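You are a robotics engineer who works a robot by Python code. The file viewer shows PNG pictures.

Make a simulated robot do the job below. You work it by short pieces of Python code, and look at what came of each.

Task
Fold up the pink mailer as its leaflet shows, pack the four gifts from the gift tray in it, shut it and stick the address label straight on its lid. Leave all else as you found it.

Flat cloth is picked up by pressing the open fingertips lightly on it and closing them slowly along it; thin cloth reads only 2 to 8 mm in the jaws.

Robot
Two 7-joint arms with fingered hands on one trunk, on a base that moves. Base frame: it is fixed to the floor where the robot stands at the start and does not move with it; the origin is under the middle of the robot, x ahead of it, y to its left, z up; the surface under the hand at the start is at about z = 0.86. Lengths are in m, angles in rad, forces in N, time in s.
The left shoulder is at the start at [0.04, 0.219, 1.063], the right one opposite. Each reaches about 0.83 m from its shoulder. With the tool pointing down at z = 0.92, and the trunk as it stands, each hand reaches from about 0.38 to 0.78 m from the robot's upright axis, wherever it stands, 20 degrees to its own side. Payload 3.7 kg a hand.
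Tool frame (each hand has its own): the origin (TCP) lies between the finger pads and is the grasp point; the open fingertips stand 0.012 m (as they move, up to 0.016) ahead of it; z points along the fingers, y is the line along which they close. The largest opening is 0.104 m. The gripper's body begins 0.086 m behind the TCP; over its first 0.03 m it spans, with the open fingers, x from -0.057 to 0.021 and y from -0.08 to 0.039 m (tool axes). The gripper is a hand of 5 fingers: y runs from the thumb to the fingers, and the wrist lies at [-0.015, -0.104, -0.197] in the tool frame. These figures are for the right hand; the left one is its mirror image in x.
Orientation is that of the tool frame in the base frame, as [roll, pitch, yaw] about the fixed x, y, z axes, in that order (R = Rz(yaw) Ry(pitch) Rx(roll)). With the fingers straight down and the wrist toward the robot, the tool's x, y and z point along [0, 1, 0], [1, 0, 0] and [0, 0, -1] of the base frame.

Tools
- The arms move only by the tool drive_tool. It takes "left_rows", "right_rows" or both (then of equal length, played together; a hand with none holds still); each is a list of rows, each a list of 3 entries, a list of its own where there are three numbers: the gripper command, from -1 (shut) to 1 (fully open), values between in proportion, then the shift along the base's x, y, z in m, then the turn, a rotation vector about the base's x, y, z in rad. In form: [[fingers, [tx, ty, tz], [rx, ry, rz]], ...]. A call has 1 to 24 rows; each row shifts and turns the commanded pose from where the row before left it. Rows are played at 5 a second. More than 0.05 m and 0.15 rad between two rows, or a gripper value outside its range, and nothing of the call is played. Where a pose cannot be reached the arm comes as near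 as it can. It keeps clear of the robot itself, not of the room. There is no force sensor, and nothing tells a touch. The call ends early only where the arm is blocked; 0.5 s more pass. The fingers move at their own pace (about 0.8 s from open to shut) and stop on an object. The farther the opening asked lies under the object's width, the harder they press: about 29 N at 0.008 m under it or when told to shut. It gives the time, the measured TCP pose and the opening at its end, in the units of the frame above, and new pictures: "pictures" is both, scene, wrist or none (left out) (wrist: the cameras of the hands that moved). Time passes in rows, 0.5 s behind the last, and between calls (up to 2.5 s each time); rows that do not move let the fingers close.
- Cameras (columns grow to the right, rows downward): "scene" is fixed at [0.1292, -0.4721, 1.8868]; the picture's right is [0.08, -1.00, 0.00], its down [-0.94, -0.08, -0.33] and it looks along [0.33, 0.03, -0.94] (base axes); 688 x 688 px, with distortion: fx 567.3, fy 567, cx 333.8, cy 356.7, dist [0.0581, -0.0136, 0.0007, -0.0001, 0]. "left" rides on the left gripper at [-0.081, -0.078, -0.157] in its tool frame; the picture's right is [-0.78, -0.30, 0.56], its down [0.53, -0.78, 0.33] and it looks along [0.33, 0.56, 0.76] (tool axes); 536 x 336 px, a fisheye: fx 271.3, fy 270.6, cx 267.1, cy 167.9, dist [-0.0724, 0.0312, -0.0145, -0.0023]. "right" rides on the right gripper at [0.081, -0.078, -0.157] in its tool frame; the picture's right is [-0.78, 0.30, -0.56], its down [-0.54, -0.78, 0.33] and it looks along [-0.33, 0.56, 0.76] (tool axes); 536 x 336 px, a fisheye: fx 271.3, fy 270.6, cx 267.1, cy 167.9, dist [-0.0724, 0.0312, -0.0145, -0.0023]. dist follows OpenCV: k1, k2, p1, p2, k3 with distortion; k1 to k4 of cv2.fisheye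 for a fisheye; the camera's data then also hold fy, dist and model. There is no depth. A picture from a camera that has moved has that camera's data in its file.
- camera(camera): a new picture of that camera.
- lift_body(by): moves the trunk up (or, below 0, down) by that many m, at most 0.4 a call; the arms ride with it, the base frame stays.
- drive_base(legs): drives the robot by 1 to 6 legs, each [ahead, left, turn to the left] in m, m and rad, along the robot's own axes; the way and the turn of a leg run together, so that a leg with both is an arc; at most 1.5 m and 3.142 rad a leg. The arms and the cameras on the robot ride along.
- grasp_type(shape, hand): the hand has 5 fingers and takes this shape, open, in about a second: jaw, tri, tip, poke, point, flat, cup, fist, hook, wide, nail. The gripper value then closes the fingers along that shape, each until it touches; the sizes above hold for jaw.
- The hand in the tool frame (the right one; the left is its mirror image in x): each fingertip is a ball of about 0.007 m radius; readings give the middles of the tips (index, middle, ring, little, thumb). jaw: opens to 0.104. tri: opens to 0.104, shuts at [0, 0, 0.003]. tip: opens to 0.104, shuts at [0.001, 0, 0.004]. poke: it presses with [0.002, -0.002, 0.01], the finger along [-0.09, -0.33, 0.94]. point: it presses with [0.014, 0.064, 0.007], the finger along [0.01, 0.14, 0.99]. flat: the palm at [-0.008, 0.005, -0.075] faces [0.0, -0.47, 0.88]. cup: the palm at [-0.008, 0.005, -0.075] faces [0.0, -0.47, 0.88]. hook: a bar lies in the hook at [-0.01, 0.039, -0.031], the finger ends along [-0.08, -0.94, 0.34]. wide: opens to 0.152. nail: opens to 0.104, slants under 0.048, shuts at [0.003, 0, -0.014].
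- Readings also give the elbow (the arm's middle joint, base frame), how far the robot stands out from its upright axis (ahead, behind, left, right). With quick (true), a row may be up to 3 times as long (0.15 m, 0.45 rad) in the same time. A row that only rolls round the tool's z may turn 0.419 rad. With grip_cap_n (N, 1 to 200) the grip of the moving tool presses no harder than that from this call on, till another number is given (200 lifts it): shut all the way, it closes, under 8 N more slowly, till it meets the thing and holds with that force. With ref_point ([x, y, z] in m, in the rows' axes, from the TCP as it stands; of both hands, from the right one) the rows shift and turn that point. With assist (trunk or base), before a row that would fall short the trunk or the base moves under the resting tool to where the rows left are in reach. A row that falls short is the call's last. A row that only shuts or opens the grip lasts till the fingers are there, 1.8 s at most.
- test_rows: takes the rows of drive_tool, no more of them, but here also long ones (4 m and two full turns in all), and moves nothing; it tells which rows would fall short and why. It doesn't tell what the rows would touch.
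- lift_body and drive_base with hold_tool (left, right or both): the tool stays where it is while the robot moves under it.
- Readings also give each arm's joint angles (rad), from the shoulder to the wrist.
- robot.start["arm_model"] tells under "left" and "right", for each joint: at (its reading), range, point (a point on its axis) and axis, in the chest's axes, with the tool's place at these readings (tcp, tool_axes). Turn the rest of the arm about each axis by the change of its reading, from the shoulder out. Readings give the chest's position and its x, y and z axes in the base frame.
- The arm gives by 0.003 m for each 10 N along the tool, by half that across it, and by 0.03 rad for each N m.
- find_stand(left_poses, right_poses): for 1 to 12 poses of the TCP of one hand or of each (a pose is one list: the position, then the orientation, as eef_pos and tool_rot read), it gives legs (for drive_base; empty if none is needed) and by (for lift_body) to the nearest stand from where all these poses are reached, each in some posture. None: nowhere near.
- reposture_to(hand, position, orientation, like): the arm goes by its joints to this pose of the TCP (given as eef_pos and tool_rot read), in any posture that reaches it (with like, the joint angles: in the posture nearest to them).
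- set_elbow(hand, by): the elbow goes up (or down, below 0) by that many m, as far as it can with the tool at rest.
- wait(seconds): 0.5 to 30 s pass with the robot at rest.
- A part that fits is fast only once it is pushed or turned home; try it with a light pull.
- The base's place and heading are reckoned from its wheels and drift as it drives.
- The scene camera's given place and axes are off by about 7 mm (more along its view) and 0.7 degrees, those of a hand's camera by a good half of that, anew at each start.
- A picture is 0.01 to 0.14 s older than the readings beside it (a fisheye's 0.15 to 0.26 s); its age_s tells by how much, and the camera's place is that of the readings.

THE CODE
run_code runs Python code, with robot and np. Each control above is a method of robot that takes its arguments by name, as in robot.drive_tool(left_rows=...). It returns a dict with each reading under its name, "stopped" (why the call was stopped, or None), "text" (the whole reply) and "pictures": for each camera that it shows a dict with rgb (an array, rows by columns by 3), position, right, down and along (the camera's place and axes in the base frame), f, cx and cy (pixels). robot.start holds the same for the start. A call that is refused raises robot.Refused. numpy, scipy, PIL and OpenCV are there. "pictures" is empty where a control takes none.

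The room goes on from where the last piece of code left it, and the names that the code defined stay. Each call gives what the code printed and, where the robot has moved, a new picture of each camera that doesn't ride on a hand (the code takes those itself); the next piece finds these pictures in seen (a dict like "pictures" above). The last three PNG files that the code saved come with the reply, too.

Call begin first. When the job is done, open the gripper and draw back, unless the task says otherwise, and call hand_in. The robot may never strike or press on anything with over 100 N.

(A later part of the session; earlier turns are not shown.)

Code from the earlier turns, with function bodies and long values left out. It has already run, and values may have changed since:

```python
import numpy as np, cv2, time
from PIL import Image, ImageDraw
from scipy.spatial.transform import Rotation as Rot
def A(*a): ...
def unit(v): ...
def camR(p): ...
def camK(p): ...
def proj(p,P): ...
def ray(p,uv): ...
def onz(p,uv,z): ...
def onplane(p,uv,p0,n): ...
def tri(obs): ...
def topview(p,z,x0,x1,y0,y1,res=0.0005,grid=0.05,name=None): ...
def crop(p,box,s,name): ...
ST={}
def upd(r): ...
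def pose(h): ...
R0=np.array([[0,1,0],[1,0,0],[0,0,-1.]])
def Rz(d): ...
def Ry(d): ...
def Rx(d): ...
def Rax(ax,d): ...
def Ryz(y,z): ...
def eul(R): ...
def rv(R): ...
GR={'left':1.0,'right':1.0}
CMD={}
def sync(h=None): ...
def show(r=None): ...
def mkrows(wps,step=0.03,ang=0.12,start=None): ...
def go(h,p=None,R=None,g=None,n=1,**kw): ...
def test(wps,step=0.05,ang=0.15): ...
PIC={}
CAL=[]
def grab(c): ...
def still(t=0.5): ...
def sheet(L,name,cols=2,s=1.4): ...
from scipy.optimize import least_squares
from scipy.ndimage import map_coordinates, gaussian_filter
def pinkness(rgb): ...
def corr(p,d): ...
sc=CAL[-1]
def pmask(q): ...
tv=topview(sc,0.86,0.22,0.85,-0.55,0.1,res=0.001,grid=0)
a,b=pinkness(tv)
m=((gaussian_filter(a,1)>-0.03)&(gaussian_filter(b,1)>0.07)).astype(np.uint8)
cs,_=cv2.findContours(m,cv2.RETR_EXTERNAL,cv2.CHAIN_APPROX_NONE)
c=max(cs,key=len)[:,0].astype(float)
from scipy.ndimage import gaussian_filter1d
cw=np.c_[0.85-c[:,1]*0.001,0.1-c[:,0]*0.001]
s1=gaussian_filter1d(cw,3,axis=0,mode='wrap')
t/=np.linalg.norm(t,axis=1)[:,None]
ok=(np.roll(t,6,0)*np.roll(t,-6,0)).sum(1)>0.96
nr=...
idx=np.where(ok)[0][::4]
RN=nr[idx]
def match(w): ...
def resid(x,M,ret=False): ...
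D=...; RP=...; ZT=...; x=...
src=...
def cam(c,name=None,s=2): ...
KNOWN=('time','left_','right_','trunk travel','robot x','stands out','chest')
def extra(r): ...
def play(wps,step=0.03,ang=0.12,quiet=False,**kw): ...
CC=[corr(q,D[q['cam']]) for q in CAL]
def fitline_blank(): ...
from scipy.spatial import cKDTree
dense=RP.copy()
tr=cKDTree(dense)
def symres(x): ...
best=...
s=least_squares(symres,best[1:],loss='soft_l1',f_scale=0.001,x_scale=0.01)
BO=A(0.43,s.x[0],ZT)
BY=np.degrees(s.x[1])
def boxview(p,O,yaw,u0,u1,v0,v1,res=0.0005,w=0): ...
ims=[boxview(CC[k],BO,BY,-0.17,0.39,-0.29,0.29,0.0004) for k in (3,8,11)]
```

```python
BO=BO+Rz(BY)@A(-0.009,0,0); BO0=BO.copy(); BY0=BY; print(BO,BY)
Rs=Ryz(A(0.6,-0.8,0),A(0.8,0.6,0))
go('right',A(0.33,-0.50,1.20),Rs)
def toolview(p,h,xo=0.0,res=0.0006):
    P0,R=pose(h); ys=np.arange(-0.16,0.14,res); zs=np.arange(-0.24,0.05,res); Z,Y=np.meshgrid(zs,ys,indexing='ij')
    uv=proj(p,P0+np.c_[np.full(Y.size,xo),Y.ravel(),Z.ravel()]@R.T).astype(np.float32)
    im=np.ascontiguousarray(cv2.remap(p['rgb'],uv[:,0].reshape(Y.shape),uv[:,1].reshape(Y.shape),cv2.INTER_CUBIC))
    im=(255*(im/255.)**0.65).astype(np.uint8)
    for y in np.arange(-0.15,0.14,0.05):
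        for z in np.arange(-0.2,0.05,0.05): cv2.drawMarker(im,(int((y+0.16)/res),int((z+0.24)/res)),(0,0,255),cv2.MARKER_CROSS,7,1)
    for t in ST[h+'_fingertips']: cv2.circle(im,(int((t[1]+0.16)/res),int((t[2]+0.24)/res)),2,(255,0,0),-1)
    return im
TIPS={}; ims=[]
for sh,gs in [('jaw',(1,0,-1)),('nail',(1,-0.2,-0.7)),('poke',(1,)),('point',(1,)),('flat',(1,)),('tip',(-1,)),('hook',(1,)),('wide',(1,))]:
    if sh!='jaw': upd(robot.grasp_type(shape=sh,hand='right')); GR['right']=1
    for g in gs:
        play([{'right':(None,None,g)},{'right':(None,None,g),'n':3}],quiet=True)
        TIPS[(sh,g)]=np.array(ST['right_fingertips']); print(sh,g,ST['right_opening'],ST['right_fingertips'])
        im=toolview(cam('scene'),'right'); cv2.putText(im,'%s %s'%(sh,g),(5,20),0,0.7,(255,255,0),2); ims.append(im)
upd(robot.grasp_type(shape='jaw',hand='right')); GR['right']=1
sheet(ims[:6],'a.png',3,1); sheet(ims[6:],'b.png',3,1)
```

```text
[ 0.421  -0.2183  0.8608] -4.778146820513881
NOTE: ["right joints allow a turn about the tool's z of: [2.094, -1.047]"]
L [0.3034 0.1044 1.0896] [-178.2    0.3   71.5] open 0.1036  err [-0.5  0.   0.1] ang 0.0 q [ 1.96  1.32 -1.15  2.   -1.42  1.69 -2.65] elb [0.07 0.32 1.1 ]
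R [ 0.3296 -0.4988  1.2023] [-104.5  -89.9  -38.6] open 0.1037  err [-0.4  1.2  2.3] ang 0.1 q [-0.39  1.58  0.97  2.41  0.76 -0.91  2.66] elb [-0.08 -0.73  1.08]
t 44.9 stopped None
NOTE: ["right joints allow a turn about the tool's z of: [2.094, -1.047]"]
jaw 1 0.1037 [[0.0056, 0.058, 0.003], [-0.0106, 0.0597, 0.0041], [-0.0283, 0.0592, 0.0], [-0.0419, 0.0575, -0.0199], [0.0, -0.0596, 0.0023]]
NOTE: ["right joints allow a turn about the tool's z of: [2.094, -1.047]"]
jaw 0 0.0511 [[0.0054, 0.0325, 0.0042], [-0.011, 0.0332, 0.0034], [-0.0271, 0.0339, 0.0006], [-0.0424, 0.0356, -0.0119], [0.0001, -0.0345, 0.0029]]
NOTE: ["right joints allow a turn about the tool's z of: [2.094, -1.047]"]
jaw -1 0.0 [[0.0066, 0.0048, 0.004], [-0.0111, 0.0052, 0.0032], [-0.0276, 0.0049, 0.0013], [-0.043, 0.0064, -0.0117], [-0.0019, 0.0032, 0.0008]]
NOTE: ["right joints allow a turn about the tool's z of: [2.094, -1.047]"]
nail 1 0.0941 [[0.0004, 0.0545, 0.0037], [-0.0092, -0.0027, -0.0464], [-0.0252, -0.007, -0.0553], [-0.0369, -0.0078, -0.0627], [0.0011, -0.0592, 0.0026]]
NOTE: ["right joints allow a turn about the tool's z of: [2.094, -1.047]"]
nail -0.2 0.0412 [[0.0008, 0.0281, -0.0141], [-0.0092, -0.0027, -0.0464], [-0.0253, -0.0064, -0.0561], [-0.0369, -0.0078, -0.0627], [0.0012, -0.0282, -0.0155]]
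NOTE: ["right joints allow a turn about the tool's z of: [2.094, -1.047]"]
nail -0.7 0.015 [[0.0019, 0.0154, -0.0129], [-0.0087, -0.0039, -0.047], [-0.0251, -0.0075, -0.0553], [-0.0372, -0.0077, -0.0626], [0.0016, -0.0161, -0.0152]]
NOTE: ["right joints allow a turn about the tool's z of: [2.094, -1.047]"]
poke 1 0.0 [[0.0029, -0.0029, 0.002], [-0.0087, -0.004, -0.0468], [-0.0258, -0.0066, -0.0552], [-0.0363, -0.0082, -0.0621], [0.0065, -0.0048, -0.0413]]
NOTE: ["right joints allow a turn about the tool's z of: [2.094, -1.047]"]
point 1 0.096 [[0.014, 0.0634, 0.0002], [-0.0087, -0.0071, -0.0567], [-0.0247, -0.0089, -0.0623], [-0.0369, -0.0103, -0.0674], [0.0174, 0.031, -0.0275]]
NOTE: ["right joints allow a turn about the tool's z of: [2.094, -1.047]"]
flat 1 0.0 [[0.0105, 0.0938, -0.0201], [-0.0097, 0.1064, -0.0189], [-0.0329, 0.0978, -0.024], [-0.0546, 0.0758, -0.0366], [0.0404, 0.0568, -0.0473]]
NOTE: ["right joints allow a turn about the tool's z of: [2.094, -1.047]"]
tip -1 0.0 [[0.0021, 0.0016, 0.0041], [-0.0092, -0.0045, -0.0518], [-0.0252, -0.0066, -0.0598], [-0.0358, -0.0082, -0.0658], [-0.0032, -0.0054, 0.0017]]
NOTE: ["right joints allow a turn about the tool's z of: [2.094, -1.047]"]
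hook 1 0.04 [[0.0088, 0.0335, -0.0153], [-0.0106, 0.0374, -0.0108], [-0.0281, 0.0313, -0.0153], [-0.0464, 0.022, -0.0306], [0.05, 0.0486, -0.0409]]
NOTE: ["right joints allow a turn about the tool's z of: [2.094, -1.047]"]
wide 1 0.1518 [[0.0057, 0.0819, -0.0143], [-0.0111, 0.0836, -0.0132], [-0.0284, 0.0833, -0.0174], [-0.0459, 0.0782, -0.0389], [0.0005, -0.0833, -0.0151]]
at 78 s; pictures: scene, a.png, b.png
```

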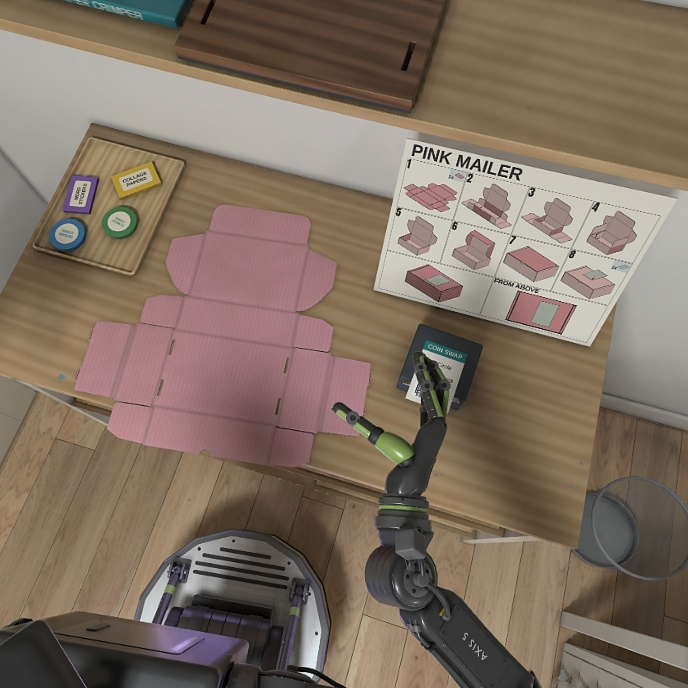

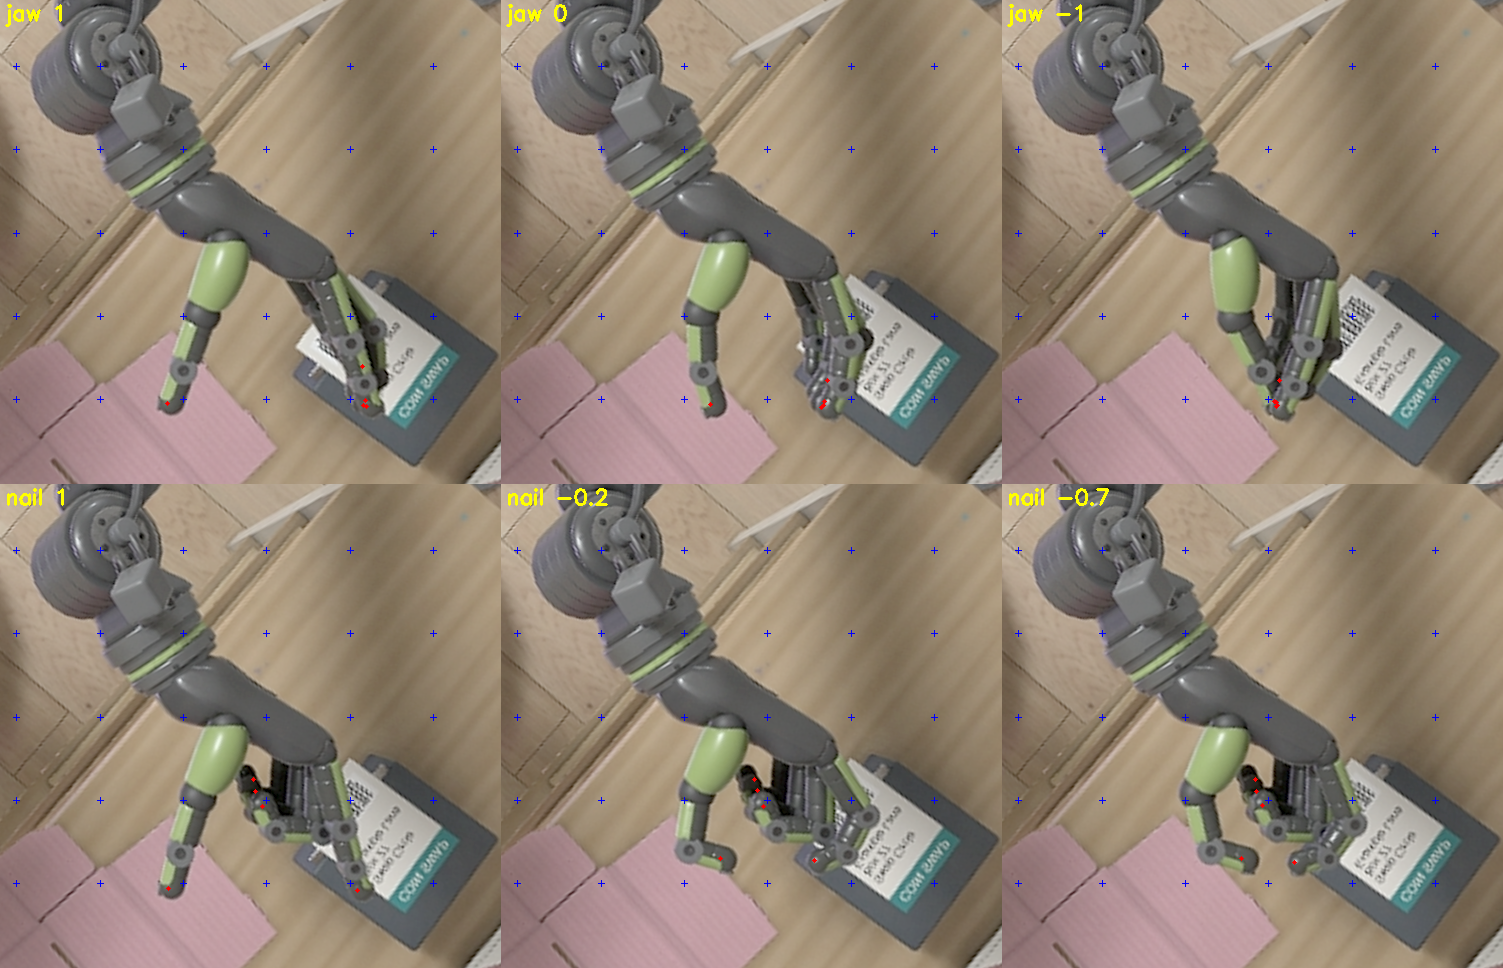

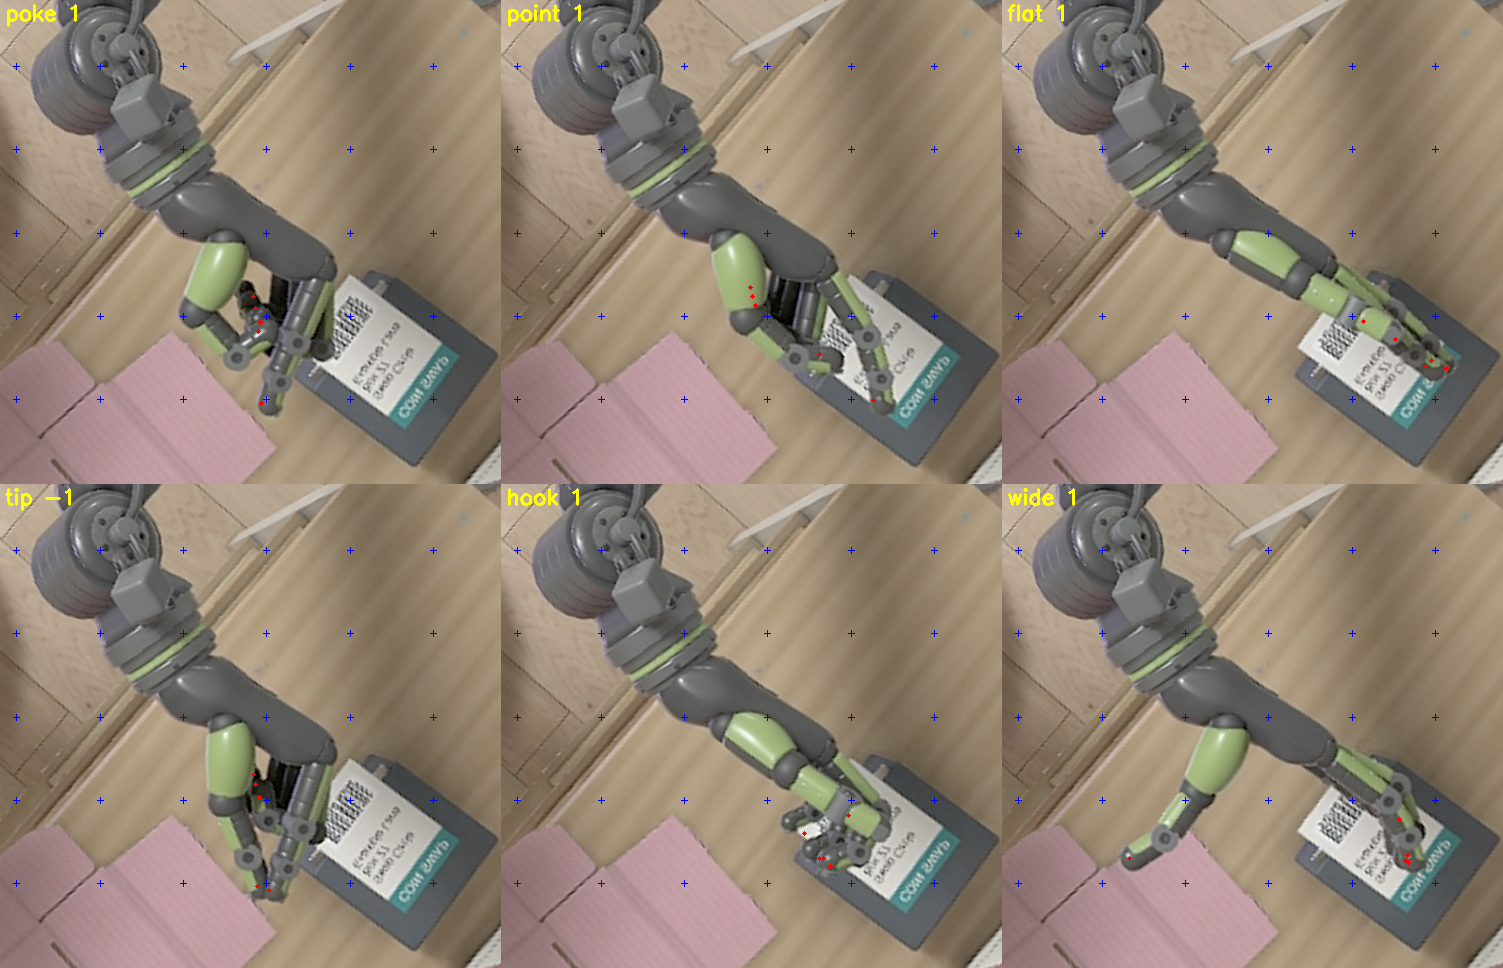

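```python
src=r'''
AM=robot.start['arm_model']
def chest(): return np.array(ST['chest position']), np.array(ST['chest axes']).T
def fk(h,q,joints=False):
    m=AM[h]; R=np.eye(3); t=np.zeros(3); J=[]
    for i in range(7):
        p=np.array(m['point'][i]); a=np.array(m['axis'][i]); J.append((R@p+t,R@a))
        Ri=Rot.from_rotvec(unit(a)*(q[i]-m['at'][i])).as_matrix()
        t=R@(p-Ri@p)+t; R=R@Ri
    c,C=chest(); P=c+C@(R@np.array(m['tcp'])+t); RR=C@R@np.array(m['tool_axes']).T
    if joints: return P,RR,[(c+C@a,C@b) for a,b in J]
    return P,RR
def ik(h,p,R,q0,reg=0.002):
    lo,hi=np.array(AM[h]['range']).T; q0=np.clip(np.array(q0,float),lo+0.03,hi-0.03)
    def f(q):
        P,RR=fk(h,q); return np.r_[(P-p)*3,rv(RR@R.T),(q-q0)*reg]
    s=least_squares(f,q0,bounds=(lo+0.02,hi-0.02),max_nfev=60); P,RR,J=fk(h,s.x,True)
    return s.x,np.linalg.norm(P-p),np.linalg.norm(rv(RR@R.T)),J[3][0]
def B(u,v,w=0): return BO+Rz(BY)@A(u,v,w)
def toB(P): return (np.array(P)-BO)@Rz(BY)
def TR(yaw=0,pitch=0,roll=0):
    "tool orientation in the box frame: yaw of tool y from +u, pitch: z leans to tool-y side, roll about tool y"
    return Rz(BY+yaw)@Ry(-pitch)@Rx(roll)@R0
def mir(h,t):
    t=np.array(t,float).copy()
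    if h=='left': t[...,0]*=-1
    return t
def at(h,tip,P,R): return np.array(P)-R@mir(h,tip)
def tipsW(h):
    p,R=pose(h); return p+np.array(ST[h+'_fingertips'])@R.T
def shape(h,s):
    r=upd(robot.grasp_type(shape=s,hand=h)); GR[h]=1.0
    if r['stopped']: print('shape stopped',r['stopped'])
def repost(h,p,R,like=None):
    kw={} if like is None else {'like':[float(a) for a in like]}
    r=upd(robot.reposture_to(hand=h,position=[float(a) for a in p],orientation=eul(R),**kw)); sync(h); print(extra(r)); show()
ANG=dict(F=0,B=0,LID=0,T=0,WL=0,WR=0,EFL=0,EFR=0,EBL=0,EBR=0,SL=0,SR=0,PL=0,PR=0,IL=0,IR=0)
def panels(a=None):
    g=dict(ANG); g.update(a or {}); out={}
    def H(T,p,ax,d):
        M=np.eye(4); M[:3,:3]=Rax(ax,d); M[:3,3]=A(*p)-M[:3,:3]@A(*p); return T@M
    def put(n,T,pts): out[n]=np.c_[np.array(pts),np.zeros(len(pts))]@T[:3,:3].T+T[:3,3]
    I=np.eye(4); d=0.077
    put('floor',I,[(-d,-.118),(-d,.118),(d,.118),(d,-.118)])
    TF=H(I,(-d,0,0),(0,1,0),g['F']); put('F',TF,[(-d,-.116),(-d,.116),(-.1486,.116),(-.1486,-.116)])
    TB=H(I,(d,0,0),(0,-1,0),g['B']); put('B',TB,[(d,-.116),(d,.116),(.150,.116),(.150,-.116)])
    TL=H(TB,(.150,0,0),(0,-1,0),g['LID']); put('LID',TL,[(.150,-.1075),(.150,.1075),(.300,.1075),(.300,-.1075)])
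    TT=H(TL,(.300,0,0),(0,-1,0),g['T']); put('T',TT,[(.300,-.103),(.300,.103),(.352,.103),(.364,.098),(.368,.087),(.368,-.087),(.364,-.098),(.352,-.103)])
    for s,n in((1,'L'),(-1,'R')):
        T=H(TL,(0,s*.1075,0),(s,0,0),g['W'+n]); put('W'+n,T,[(.153,s*.1075),(.158,s*.122),(.168,s*.138),(.192,s*.157),(.219,s*.172),(.271,s*.172),(.293,s*.1075)])
        T=H(TF,(0,s*.116,0),(s,0,0),g['EF'+n]); put('EF'+n,T,[(-.081,s*.116),(-.081,s*.188),(-.132,s*.188),(-.145,s*.163),(-.147,s*.116)])
        T=H(TB,(0,s*.116,0),(s,0,0),g['EB'+n]); put('EB'+n,T,[(.081,s*.116),(.081,s*.188),(.132,s*.188),(.145,s*.163),(.147,s*.116)])
        T=H(I,(0,s*.118,0),(s,0,0),g['S'+n]); put('S'+n,T,[(-d,s*.118),(-d,s*.191),(d,s*.191),(d,s*.118)])
        T=H(T,(0,s*.191,0),(s,0,0),g['P'+n]); put('P'+n,T,[(-.073,s*.191),(-.073,s*.1996),(.073,s*.1996),(.073,s*.191)])
        T=H(T,(0,s*.1996,0),(s,0,0),g['I'+n]); put('I'+n,T,[(-.073,s*.1996),(-.070,s*.270),(.070,s*.270),(.073,s*.1996)])
        for k in(1,-1): put('slot%s%d'%(n,k),I,[(k*.025,s*.110),(k*.056,s*.110),(k*.056,s*.114),(k*.025,s*.114)])
    return out
def overlay(p,name=None,box=None,s=2,a=None,marks=(),draw=True):
    h,w=p['rgb'].shape[:2]; box=box or (0,0,w,h)
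    im=np.ascontiguousarray(cv2.resize(p['rgb'][box[1]:box[3],box[0]:box[2]],None,fx=s,fy=s,interpolation=cv2.INTER_CUBIC))
    f=lambda uv:(uv-A(box[0],box[1])+0.5)*s-0.5
    if draw:
      for n,P in panels(a).items():
        Q=np.vstack([P,P[:1]]); L=np.vstack([np.linspace(Q[i],Q[i+1],12) for i in range(len(P))])
        uv=proj(p,BO+L@Rz(BY).T)
        if uv.min()<-5000: continue
        cv2.polylines(im,[np.round(f(uv)*8).astype(np.int32)],False,(0,255,255),1,cv2.LINE_AA,3)
    for m in marks: cv2.drawMarker(im,tuple(int(round(v)) for v in f(proj(p,m)[0])),(255,255,0),cv2.MARKER_CROSS,9,1)
    if name: Image.fromarray(im).save(name)
    return im
SBOX=(60,170,400,500)
def look(hands=('left','right'),draw=True,s=3.5,box=None):
    overlay(cam('scene'),'s.png',box or SBOX,s,draw=draw)
    for h in hands: overlay(cam(h),h[0]+'.png',None,2,draw=draw)
KNOWN=KNOWN+('left joints allow','right joints allow')
'''
open('/workdir/lib4.py','w').write(src); exec(src)
for h in('left','right'):
    P,R=fk(h,ST[h+'_joint angles']); print(h,P-pose(h)[0],rv(R@pose(h)[1].T))
# candidate postures
for h,p,R in [('left',B(-0.12,0.09,0.12),TR(-25,20)),('left',B(-0.12,0.07,0.0),TR(-25,25)),('left',B(0,0.2,0.05),TR(-90,5)),('right',B(0.03,-0.05,0.01),TR(75,0)),('right',B(0,-0.2,0.05),TR(90,5))]:
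    print(h)
    sg=-1 if h=='left' else 1
    for q0 in ([0.5,1.3,0,1.6,1.6,-1.4,0],[0.5,1.3,0,1.6,-1.6,1.4,0],[0.5,1.3,0,1.6,-1.6,-1.4,0],[0.5,1.3,0,1.6,1.6,1.4,0]):
        q,e,a,el=ik(h,p,R,q0); print('  ',np.round(q,2),round(e,3),round(a,3),np.round(el,2))
```

```text
left [0.0007 0.0011 0.0006] [-0.0017 -0.0012 -0.0006]
right [-0.0005  0.0016  0.0017] [-0.0019  0.0007 -0.0014]
left
   [ 0.99  0.61 -0.57  2.49  0.82 -1.77  0.79] 0.002 0.003 [0.2  0.19 0.93]
   [-0.36  2.55  0.55  2.49  0.67 -0.58  1.96] 0.002 0.003 [0.08 0.19 1.31]
   [-0.36  2.55  0.55  2.49 -2.47  0.58 -1.19] 0.002 0.003 [0.08 0.19 1.31]
   [-0.22  2.55  0.14  2.49  2.84  0.36 -0.43] 0.038 0.149 [0.05 0.2  1.31]
left
   [ 0.4   0.56 -0.63  2.49  0.27 -1.4   0.58] 0.01 0.009 [0.09 0.18 0.81]
   [ 0.5   0.66 -0.74  2.49  0.28 -1.36  0.72] 0.01 0.009 [0.11 0.2  0.84]
   [ 0.59  0.73 -0.82  2.49 -2.84  1.33 -2.33] 0.01 0.015 [0.12 0.22 0.86]
   [ 0.51  0.67 -0.75  2.49  0.28 -1.35  0.73] 0.01 0.009 [0.11 0.21 0.84]
left
   [ 1.09  0.57 -0.48  1.3   1.58 -1.83 -0.99] 0.0 0.0 [0.22 0.17 0.95]
   [ 1.21  0.71 -0.79  1.3  -1.34  1.65  2.13] 0.0 0.0 [0.21 0.21 0.99]
   [ 1.6   0.27 -2.55  0.05 -2.84 -1.86 -1.69] 0.071 0.233 [0.27 0.08 1.06]
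   [ 1.53  0.83 -1.38  1.3  -0.99  1.39  2.02] 0.0 0.0 [0.2  0.23 1.06]
right
   [ 1.1   0.3  -0.71  1.35  1.26 -1.53 -0.55] 0.0 0.0 [ 0.2  -0.51  0.94]
   [ 1.15  0.34 -0.81  1.35 -1.8   1.46  2.61] 0.0 0.0 [ 0.2  -0.52  0.95]
   [ 2.07  0.28 -2.55  1.45 -2.84 -0.48 -1.56] 0.026 0.18 [ 0.19 -0.51  1.2 ]
   [ 1.36  0.47 -1.2   1.35  1.63 -1.22 -0.51] 0.0 0.0 [ 0.2  -0.55  1.01]
right
   [ 1.08  0.56 -0.49  1.34  1.57 -1.8  -0.95] 0.0 0.0 [ 0.16 -0.59  0.95]
   [ 1.21  0.7  -0.81  1.33 -1.34  1.61  2.17] 0.0 0.0 [ 0.15 -0.62  0.99]
   [ 1.9   0.47 -2.55  0.89 -2.84 -1.32 -1.82] 0.061 0.292 [ 0.19 -0.56  1.14]
   [ 1.52  0.82 -1.37  1.33 -1.    1.36  2.06] 0.0 0.0 [ 0.14 -0.64  1.06]
at 78 s; pictures: none, as the robot has not moved
```

```python
go('right',A(0.33,-0.48,1.06),TR(45,0),quiet=True)
r=upd(robot.lift_body(by=0.13)); sync(); show(); print(ST['chest position'],ST['trunk travel left (down, up)'])
p,R=B(-0.05,0.28,0.26),TR(-30,10)
q,e,a,el=ik('left',p,R,[0.6,1.0,-0.3,1.8,1.2,-1.4,0]); print(q,e,a,el)
repost('left',p,R,q)
for h,p,R in [('left',B(-0.12,0.09,0.12),TR(-25,20)),('left',B(-0.12,0.07,0.0),TR(-25,25)),('left',B(-0.12,0.07,0.0),TR(0,25)),('right',B(0.03,-0.05,0.01),TR(75,0))]:
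    q,e,a,el=ik(h,p,R,ST[h+'_joint angles']); print('  ',np.round(q,2),round(e,3),round(a,3),np.round(el,2))
```

```text
L [0.3054 0.1047 1.2181] [-178.2    0.3   71.5] open 0.1036  err [0. 0. 0.] ang 0.0 q [ 1.95  1.32 -1.15  2.   -1.42  1.69 -2.65] elb [0.07 0.32 1.23]
R [ 0.3304 -0.4798  1.1911] [-179.9    0.   130.3] open 0.0978  err [0. 0. 0.] ang 0.0 q [-0.67  2.04  1.08  1.77  2.11 -1.18 -0.16] elb [ 0.01 -0.69  1.31]
t 85.1 stopped None
[-0.0953, -0.1856, 1.1904] [-0.428, 0.043]
[ 0.8608  1.004  -0.2242  1.9823  1.3527 -1.5415  0.1082] 7.156551995954216e-07 1.334460370670322e-06 [0.1256 0.2847 1.0915]
[]
L [0.396  0.0659 1.1207] [169.9  -0.2  55. ] open 0.1036  err [0. 0. 0.] ang 0.0 q [ 1.08  1.25 -0.61  1.98  1.51 -1.26  0.13] elb [0.09 0.32 1.15]
R [ 0.3309 -0.4802  1.192 ] [-179.9    0.   130.3] open 0.0978  err [ 0.5 -0.4  0.9] ang 0.0 q [-0.67  2.04  1.08  1.77  2.11 -1.18 -0.16] elb [ 0.01 -0.69  1.31]
t 90.2 stopped None
   [ 0.59  0.8  -0.8   2.49  0.41 -1.34  0.8 ] 0.006 0.007 [0.12 0.24 1.01]
   [ 0.12  0.68 -0.79  2.3  -0.08 -0.93  0.73] 0.0 0.0 [0.02 0.22 0.94]
   [ 0.34  0.55 -1.15  2.27 -0.48 -1.49  1.2 ] 0.0 0.0 [0.07 0.17 0.93]
   [-1.13  2.55  0.69  1.75  2.6  -0.3  -1.02] 0.103 0.1 [ 0.16 -0.59  1.29]
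at 91 s; pictures: scene
```

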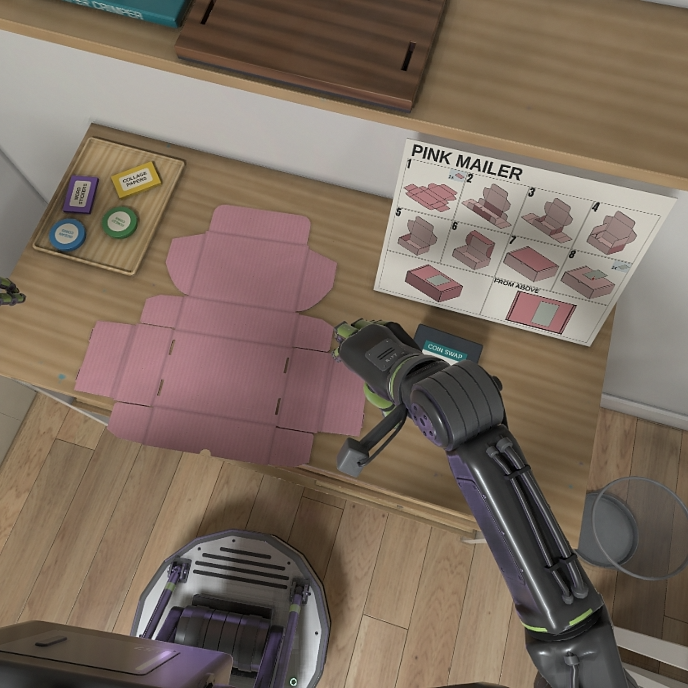

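```python
p,R=B(0.0,-0.15,0.26),TR(60,0)
q,e,a,el=ik('right',p,R,[1.2,0.8,-0.7,1.6,1.5,-1.3,-0.3]); print(q,e,a,el)
repost('right',p,R,q)
play([{'right':(B(0.035,-0.045,0.10),TR(80,0),1)},{'right':(B(0.035,-0.045,0.03),None,1)}])
print(toB(tipsW('right')))
look(('right',))
```

```text
[ 1.3591  0.6602 -0.8184  1.5939  1.5237 -1.5527 -0.1898] 4.865178742169246e-07 1.8480474828067493e-06 [ 0.1684 -0.6087  1.1523]
[]
L [0.3956 0.0669 1.1198] [169.9  -0.1  55.1] open 0.1036  err [-0.4  1.  -0.9] ang 0.1 q [ 1.08  1.25 -0.61  1.98  1.51 -1.26  0.13] elb [0.09 0.32 1.15]
R [ 0.4099 -0.3681  1.1204] [180.   -0.2 145.4] open 0.0978  err [0. 0. 0.] ang 0.0 q [ 1.35  0.64 -0.79  1.59  1.51 -1.57 -0.19] elb [ 0.17 -0.61  1.15]
t 97.0 stopped None
L [0.3956 0.0674 1.1197] [169.9  -0.1  55.1] open 0.1036  err [-0.4  1.5 -1. ] ang 0.1 q [ 1.08  1.25 -0.61  1.98  1.51 -1.26  0.13] elb [0.09 0.32 1.15]
R [ 0.451  -0.2653  0.8925] [-179.7    0.2  164.9] open 0.0978  err [-1.2  0.8  1.7] ang 0.5 q [ 1.06  0.35 -0.98  1.24  1.39 -1.25 -0.74] elb [ 0.19 -0.52  1.05]
t 100.3 stopped None
[[ 0.0374  0.0101  0.027 ]
 [ 0.0551  0.012   0.027 ]
 [ 0.0719  0.0098  0.0316]
 [ 0.0861  0.0041  0.0508]
 [ 0.0228 -0.1032  0.0307]]
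at 103 s; pictures: scene, s.png, r.png
```

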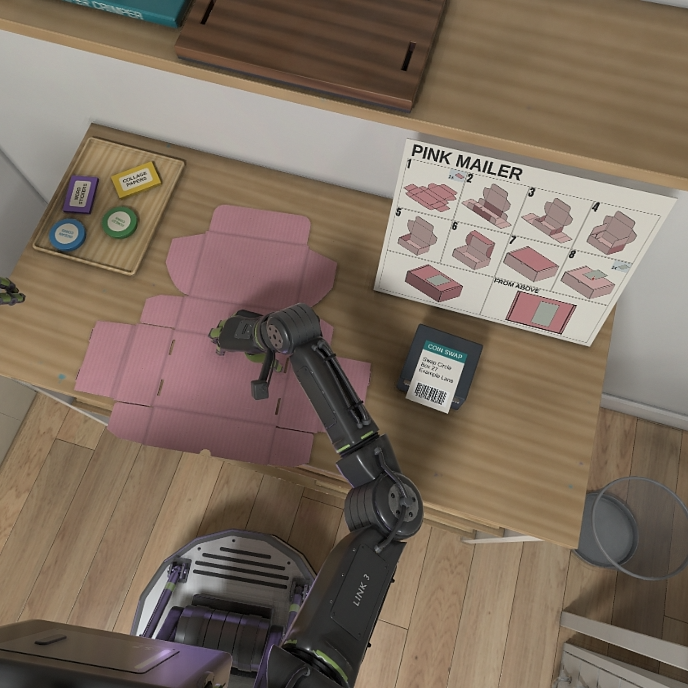

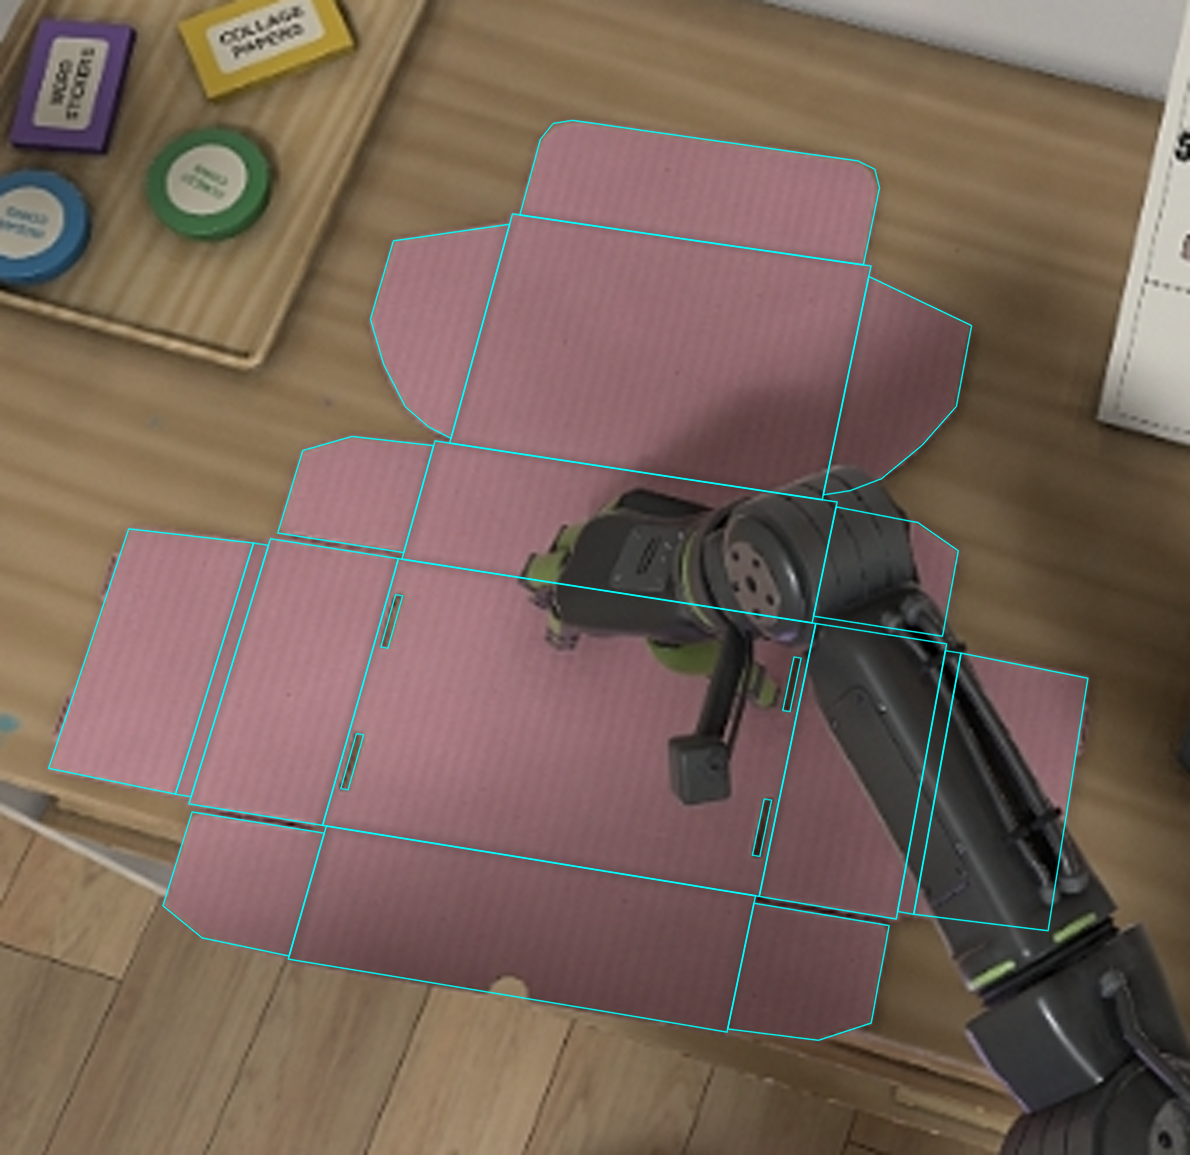

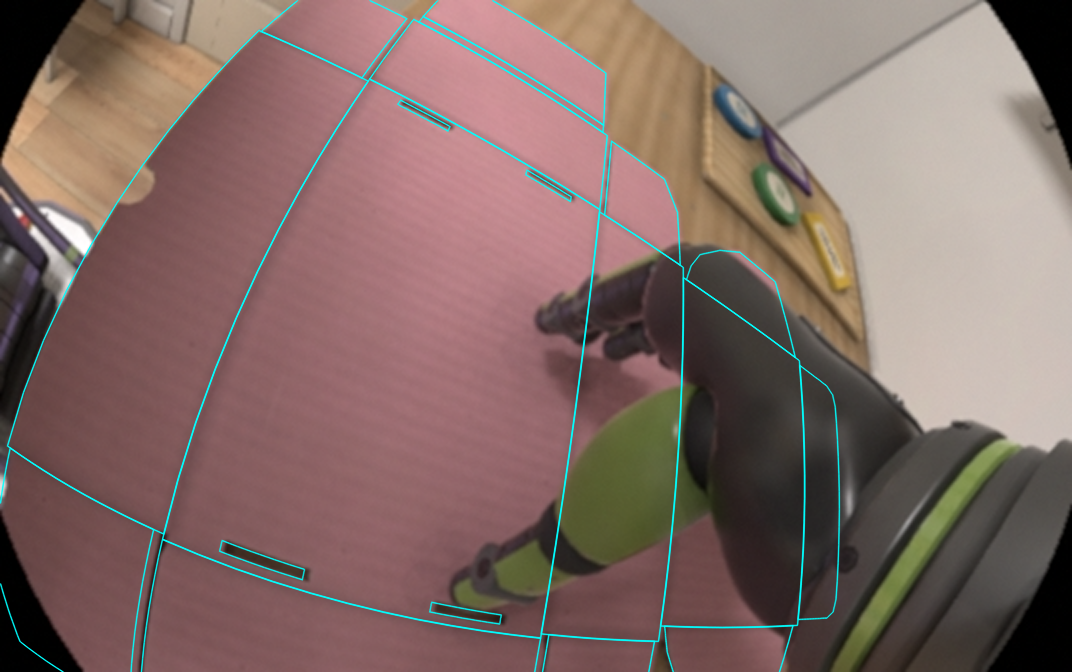

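```python
Rh=TR(85,0.7)
go('right',B(0.012,-0.04,0.02),Rh,quiet=True)
for w in (0.016,0.013,0.011,0.009,0.007):
    go('right',B(0.012,-0.04,w),quiet=True)
    print(w,np.round((pose('right')[0]-CMD['right'][0])*1000,1),np.round(np.degrees(rv(pose('right')[1]@Rh.T)),2),np.round(toB(tipsW('right'))[:,2]*1000,1),ST['right_opening'])
print(ST['right_fingertips'])
```

```text
0.016 [-1.4  1.4  2.3] [-0.2   0.04 -0.23] [14.3 14.4 19.  38.1 16.5] 0.0978
0.013 [-2.7  0.5  2.1] [-0.2   0.04 -0.23] [11.1 11.2 15.8 34.9 13.3] 0.0978
0.011 [-2.2  0.8  1.7] [ 0.05 -0.18 -0.28] [ 9.   9.1 13.8 32.9 10.6] 0.0976
0.009 [-1.7  1.3  3.1] [ 0.06 -0.13 -0.17] [ 8.4  8.5 13.2 32.2 10. ] 0.0974
0.007 [-1.6  1.1  5.1] [ 0.48 -0.37 -0.28] [ 8.8  9.  13.7 32.8  9.5] 0.0978
[[0.0062, 0.0542, 0.0044], [-0.0109, 0.0593, 0.0044], [-0.0278, 0.0601, -0.0002], [-0.0429, 0.0569, -0.0193], [0.0002, -0.0599, 0.0013]]
at 111 s; pictures: scene
```

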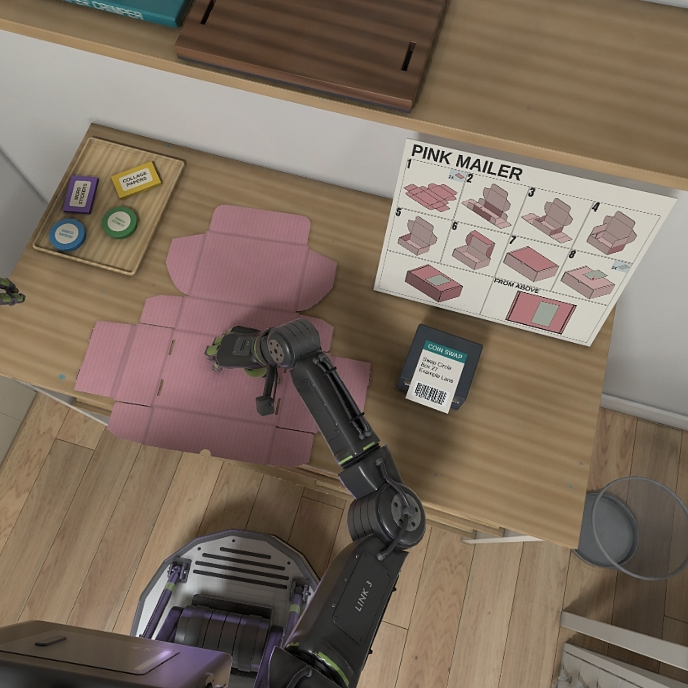

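```python
shape('left','nail')
THN=A(0.001,-0.031,-0.0155)
Rl=TR(-15,30)
w1=[{'left':(at('left',THN,B(-0.175,0.085,0.10),Rl),Rl,-0.12)},{'left':(at('left',THN,B(-0.170,0.085,-0.013),Rl),Rl,-0.12),'step':0.02}]
r=test(w1)
if 'every row' in r['text']:
    play(w1); print(toB(tipsW('left')),ST['left_fingertips']); look(('left',))
```

```text
left hand would fall short: row 4, 5, 6 (row 4: joint 4 at its end (1 is at the shoulder); short by 0.027 m and 0.052 rad; another posture of the arm reaches the last pose; with assist the robot looks for a place from which the rows are in reach)
left fingertips at the last pose, as now bent (base frame): [[0.338, -0.149, 0.877], [0.268, -0.114, 0.889], [0.267, -0.096, 0.894], [0.268, -0.084, 0.898], [0.242, -0.114, 0.819]]
at 114 s; pictures: scene
```

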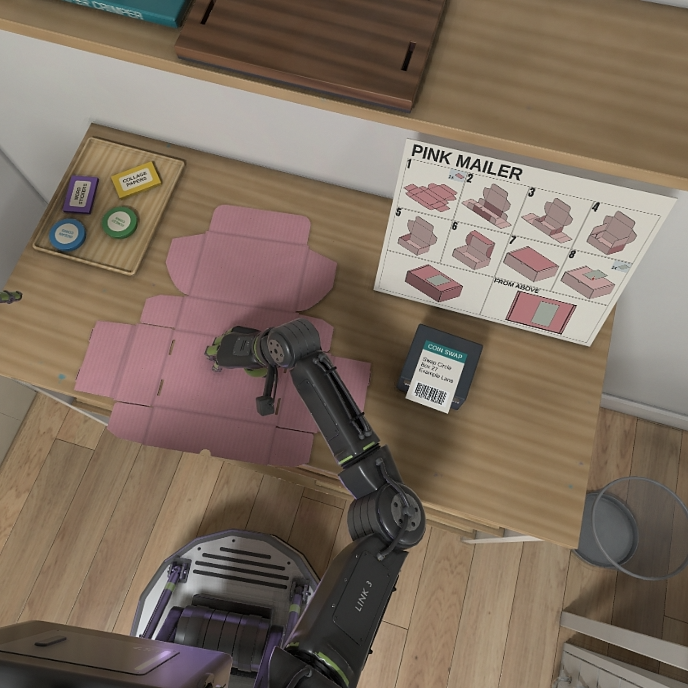

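```python
def arcF(phi,r=0.058,off=0.0085,v=0.085):
    a=np.radians(phi); return B(-0.077-r*np.cos(a)-off*np.sin(a),v,r*np.sin(a)-off*np.cos(a))
for yaw,pit in((-30,25),(-45,25),(-45,30),(-55,30)):
    Rl=TR(yaw,pit)
    w1=[{'left':(at('left',THN,B(-0.14,0.12,0.06),Rl),Rl,-0.12)},{'left':(at('left',THN,B(-0.172,0.09,0.02),Rl),Rl,-0.12)},{'left':(at('left',THN,B(-0.170,0.09,-0.013),Rl),Rl,-0.12)}]
    w2=[{'left':(at('left',THN,arcF(p,v=0.09),Rl),Rl)} for p in (0,30,60,90,120)]
    print(yaw,pit); test(w1+w2)
```

```text
-30 25
every row is in reach
left fingertips at the last pose, as now bent (base frame): [[0.444, -0.175, 0.937], [0.387, -0.123, 0.955], [0.391, -0.107, 0.961], [0.395, -0.095, 0.967], [0.357, -0.114, 0.887]]
-45 25
every row is in reach
left fingertips at the last pose, as now bent (base frame): [[0.429, -0.192, 0.937], [0.387, -0.127, 0.955], [0.395, -0.112, 0.961], [0.402, -0.101, 0.967], [0.36, -0.11, 0.887]]
-45 30
every row is in reach
left fingertips at the last pose, as now bent (base frame): [[0.427, -0.19, 0.944], [0.384, -0.124, 0.956], [0.392, -0.109, 0.961], [0.399, -0.098, 0.967], [0.362, -0.112, 0.886]]
-55 30
every row is in reach
left fingertips at the last pose, as now bent (base frame): [[0.415, -0.199, 0.944], [0.384, -0.127, 0.956], [0.395, -0.113, 0.961], [0.403, -0.103, 0.967], [0.364, -0.11, 0.886]]
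at 118 s; pictures: scene
```

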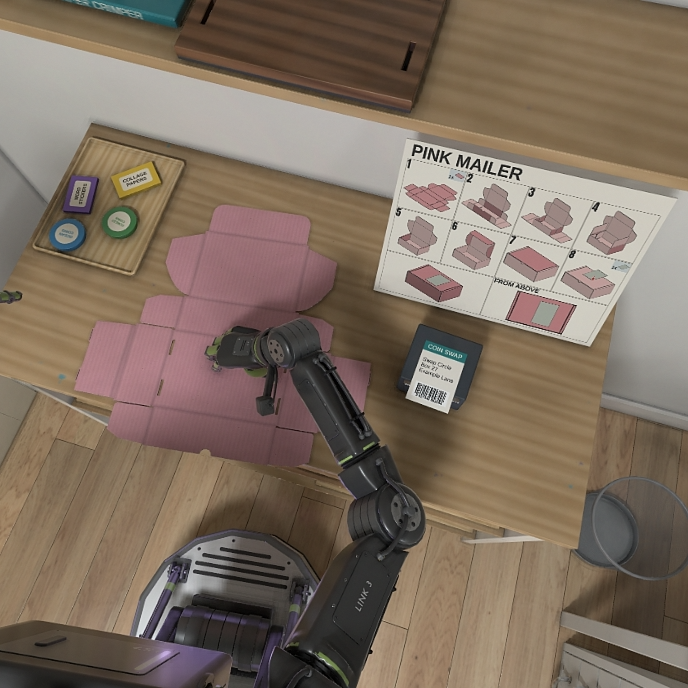

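```python
Rl=TR(-30,27)
play([{'left':(None,None,-0.12),'n':3},{'left':(at('left',THN,B(-0.14,0.12,0.06),Rl),Rl)},{'left':(at('left',THN,B(-0.172,0.09,0.02),Rl),Rl)},{'left':(at('left',THN,B(-0.168,0.09,-0.013),Rl),Rl),'step':0.012}])
print(toB(tipsW('left')),ST['left_fingertips']); look()
```

```text
L [ 0.2895 -0.1358  0.8474] [153.4   0.2  55.2] open 0.0441  err [-0.6 -2.2 -0.7] ang 0.4 q [ 0.14  0.82 -0.89  2.29 -0.14 -0.77  0.86] elb [0.02 0.25 0.97]
R [ 0.4277 -0.2596  0.8723] [178.9   0.3 169.9] open 0.0958  err [-2.  -0.4  4.5] ang 0.6 q [ 0.99  0.36 -0.97  1.28  1.42 -1.24 -0.82] elb [ 0.18 -0.52  1.04]
t 126.3 stopped None
[[-0.1217  0.0601  0.0123]
 [-0.1545  0.0918  0.0269]
 [-0.1525  0.1081  0.0329]
 [-0.1508  0.1205  0.038 ]
 [-0.1684  0.0872 -0.0143]] [[-0.0016, 0.0291, -0.0142], [0.0093, -0.0039, -0.0471], [0.0244, -0.0069, -0.0554], [0.036, -0.0088, -0.0621], [-0.0014, -0.0311, -0.0146]]
at 130 s; pictures: scene, s.png, l.png, r.png
```

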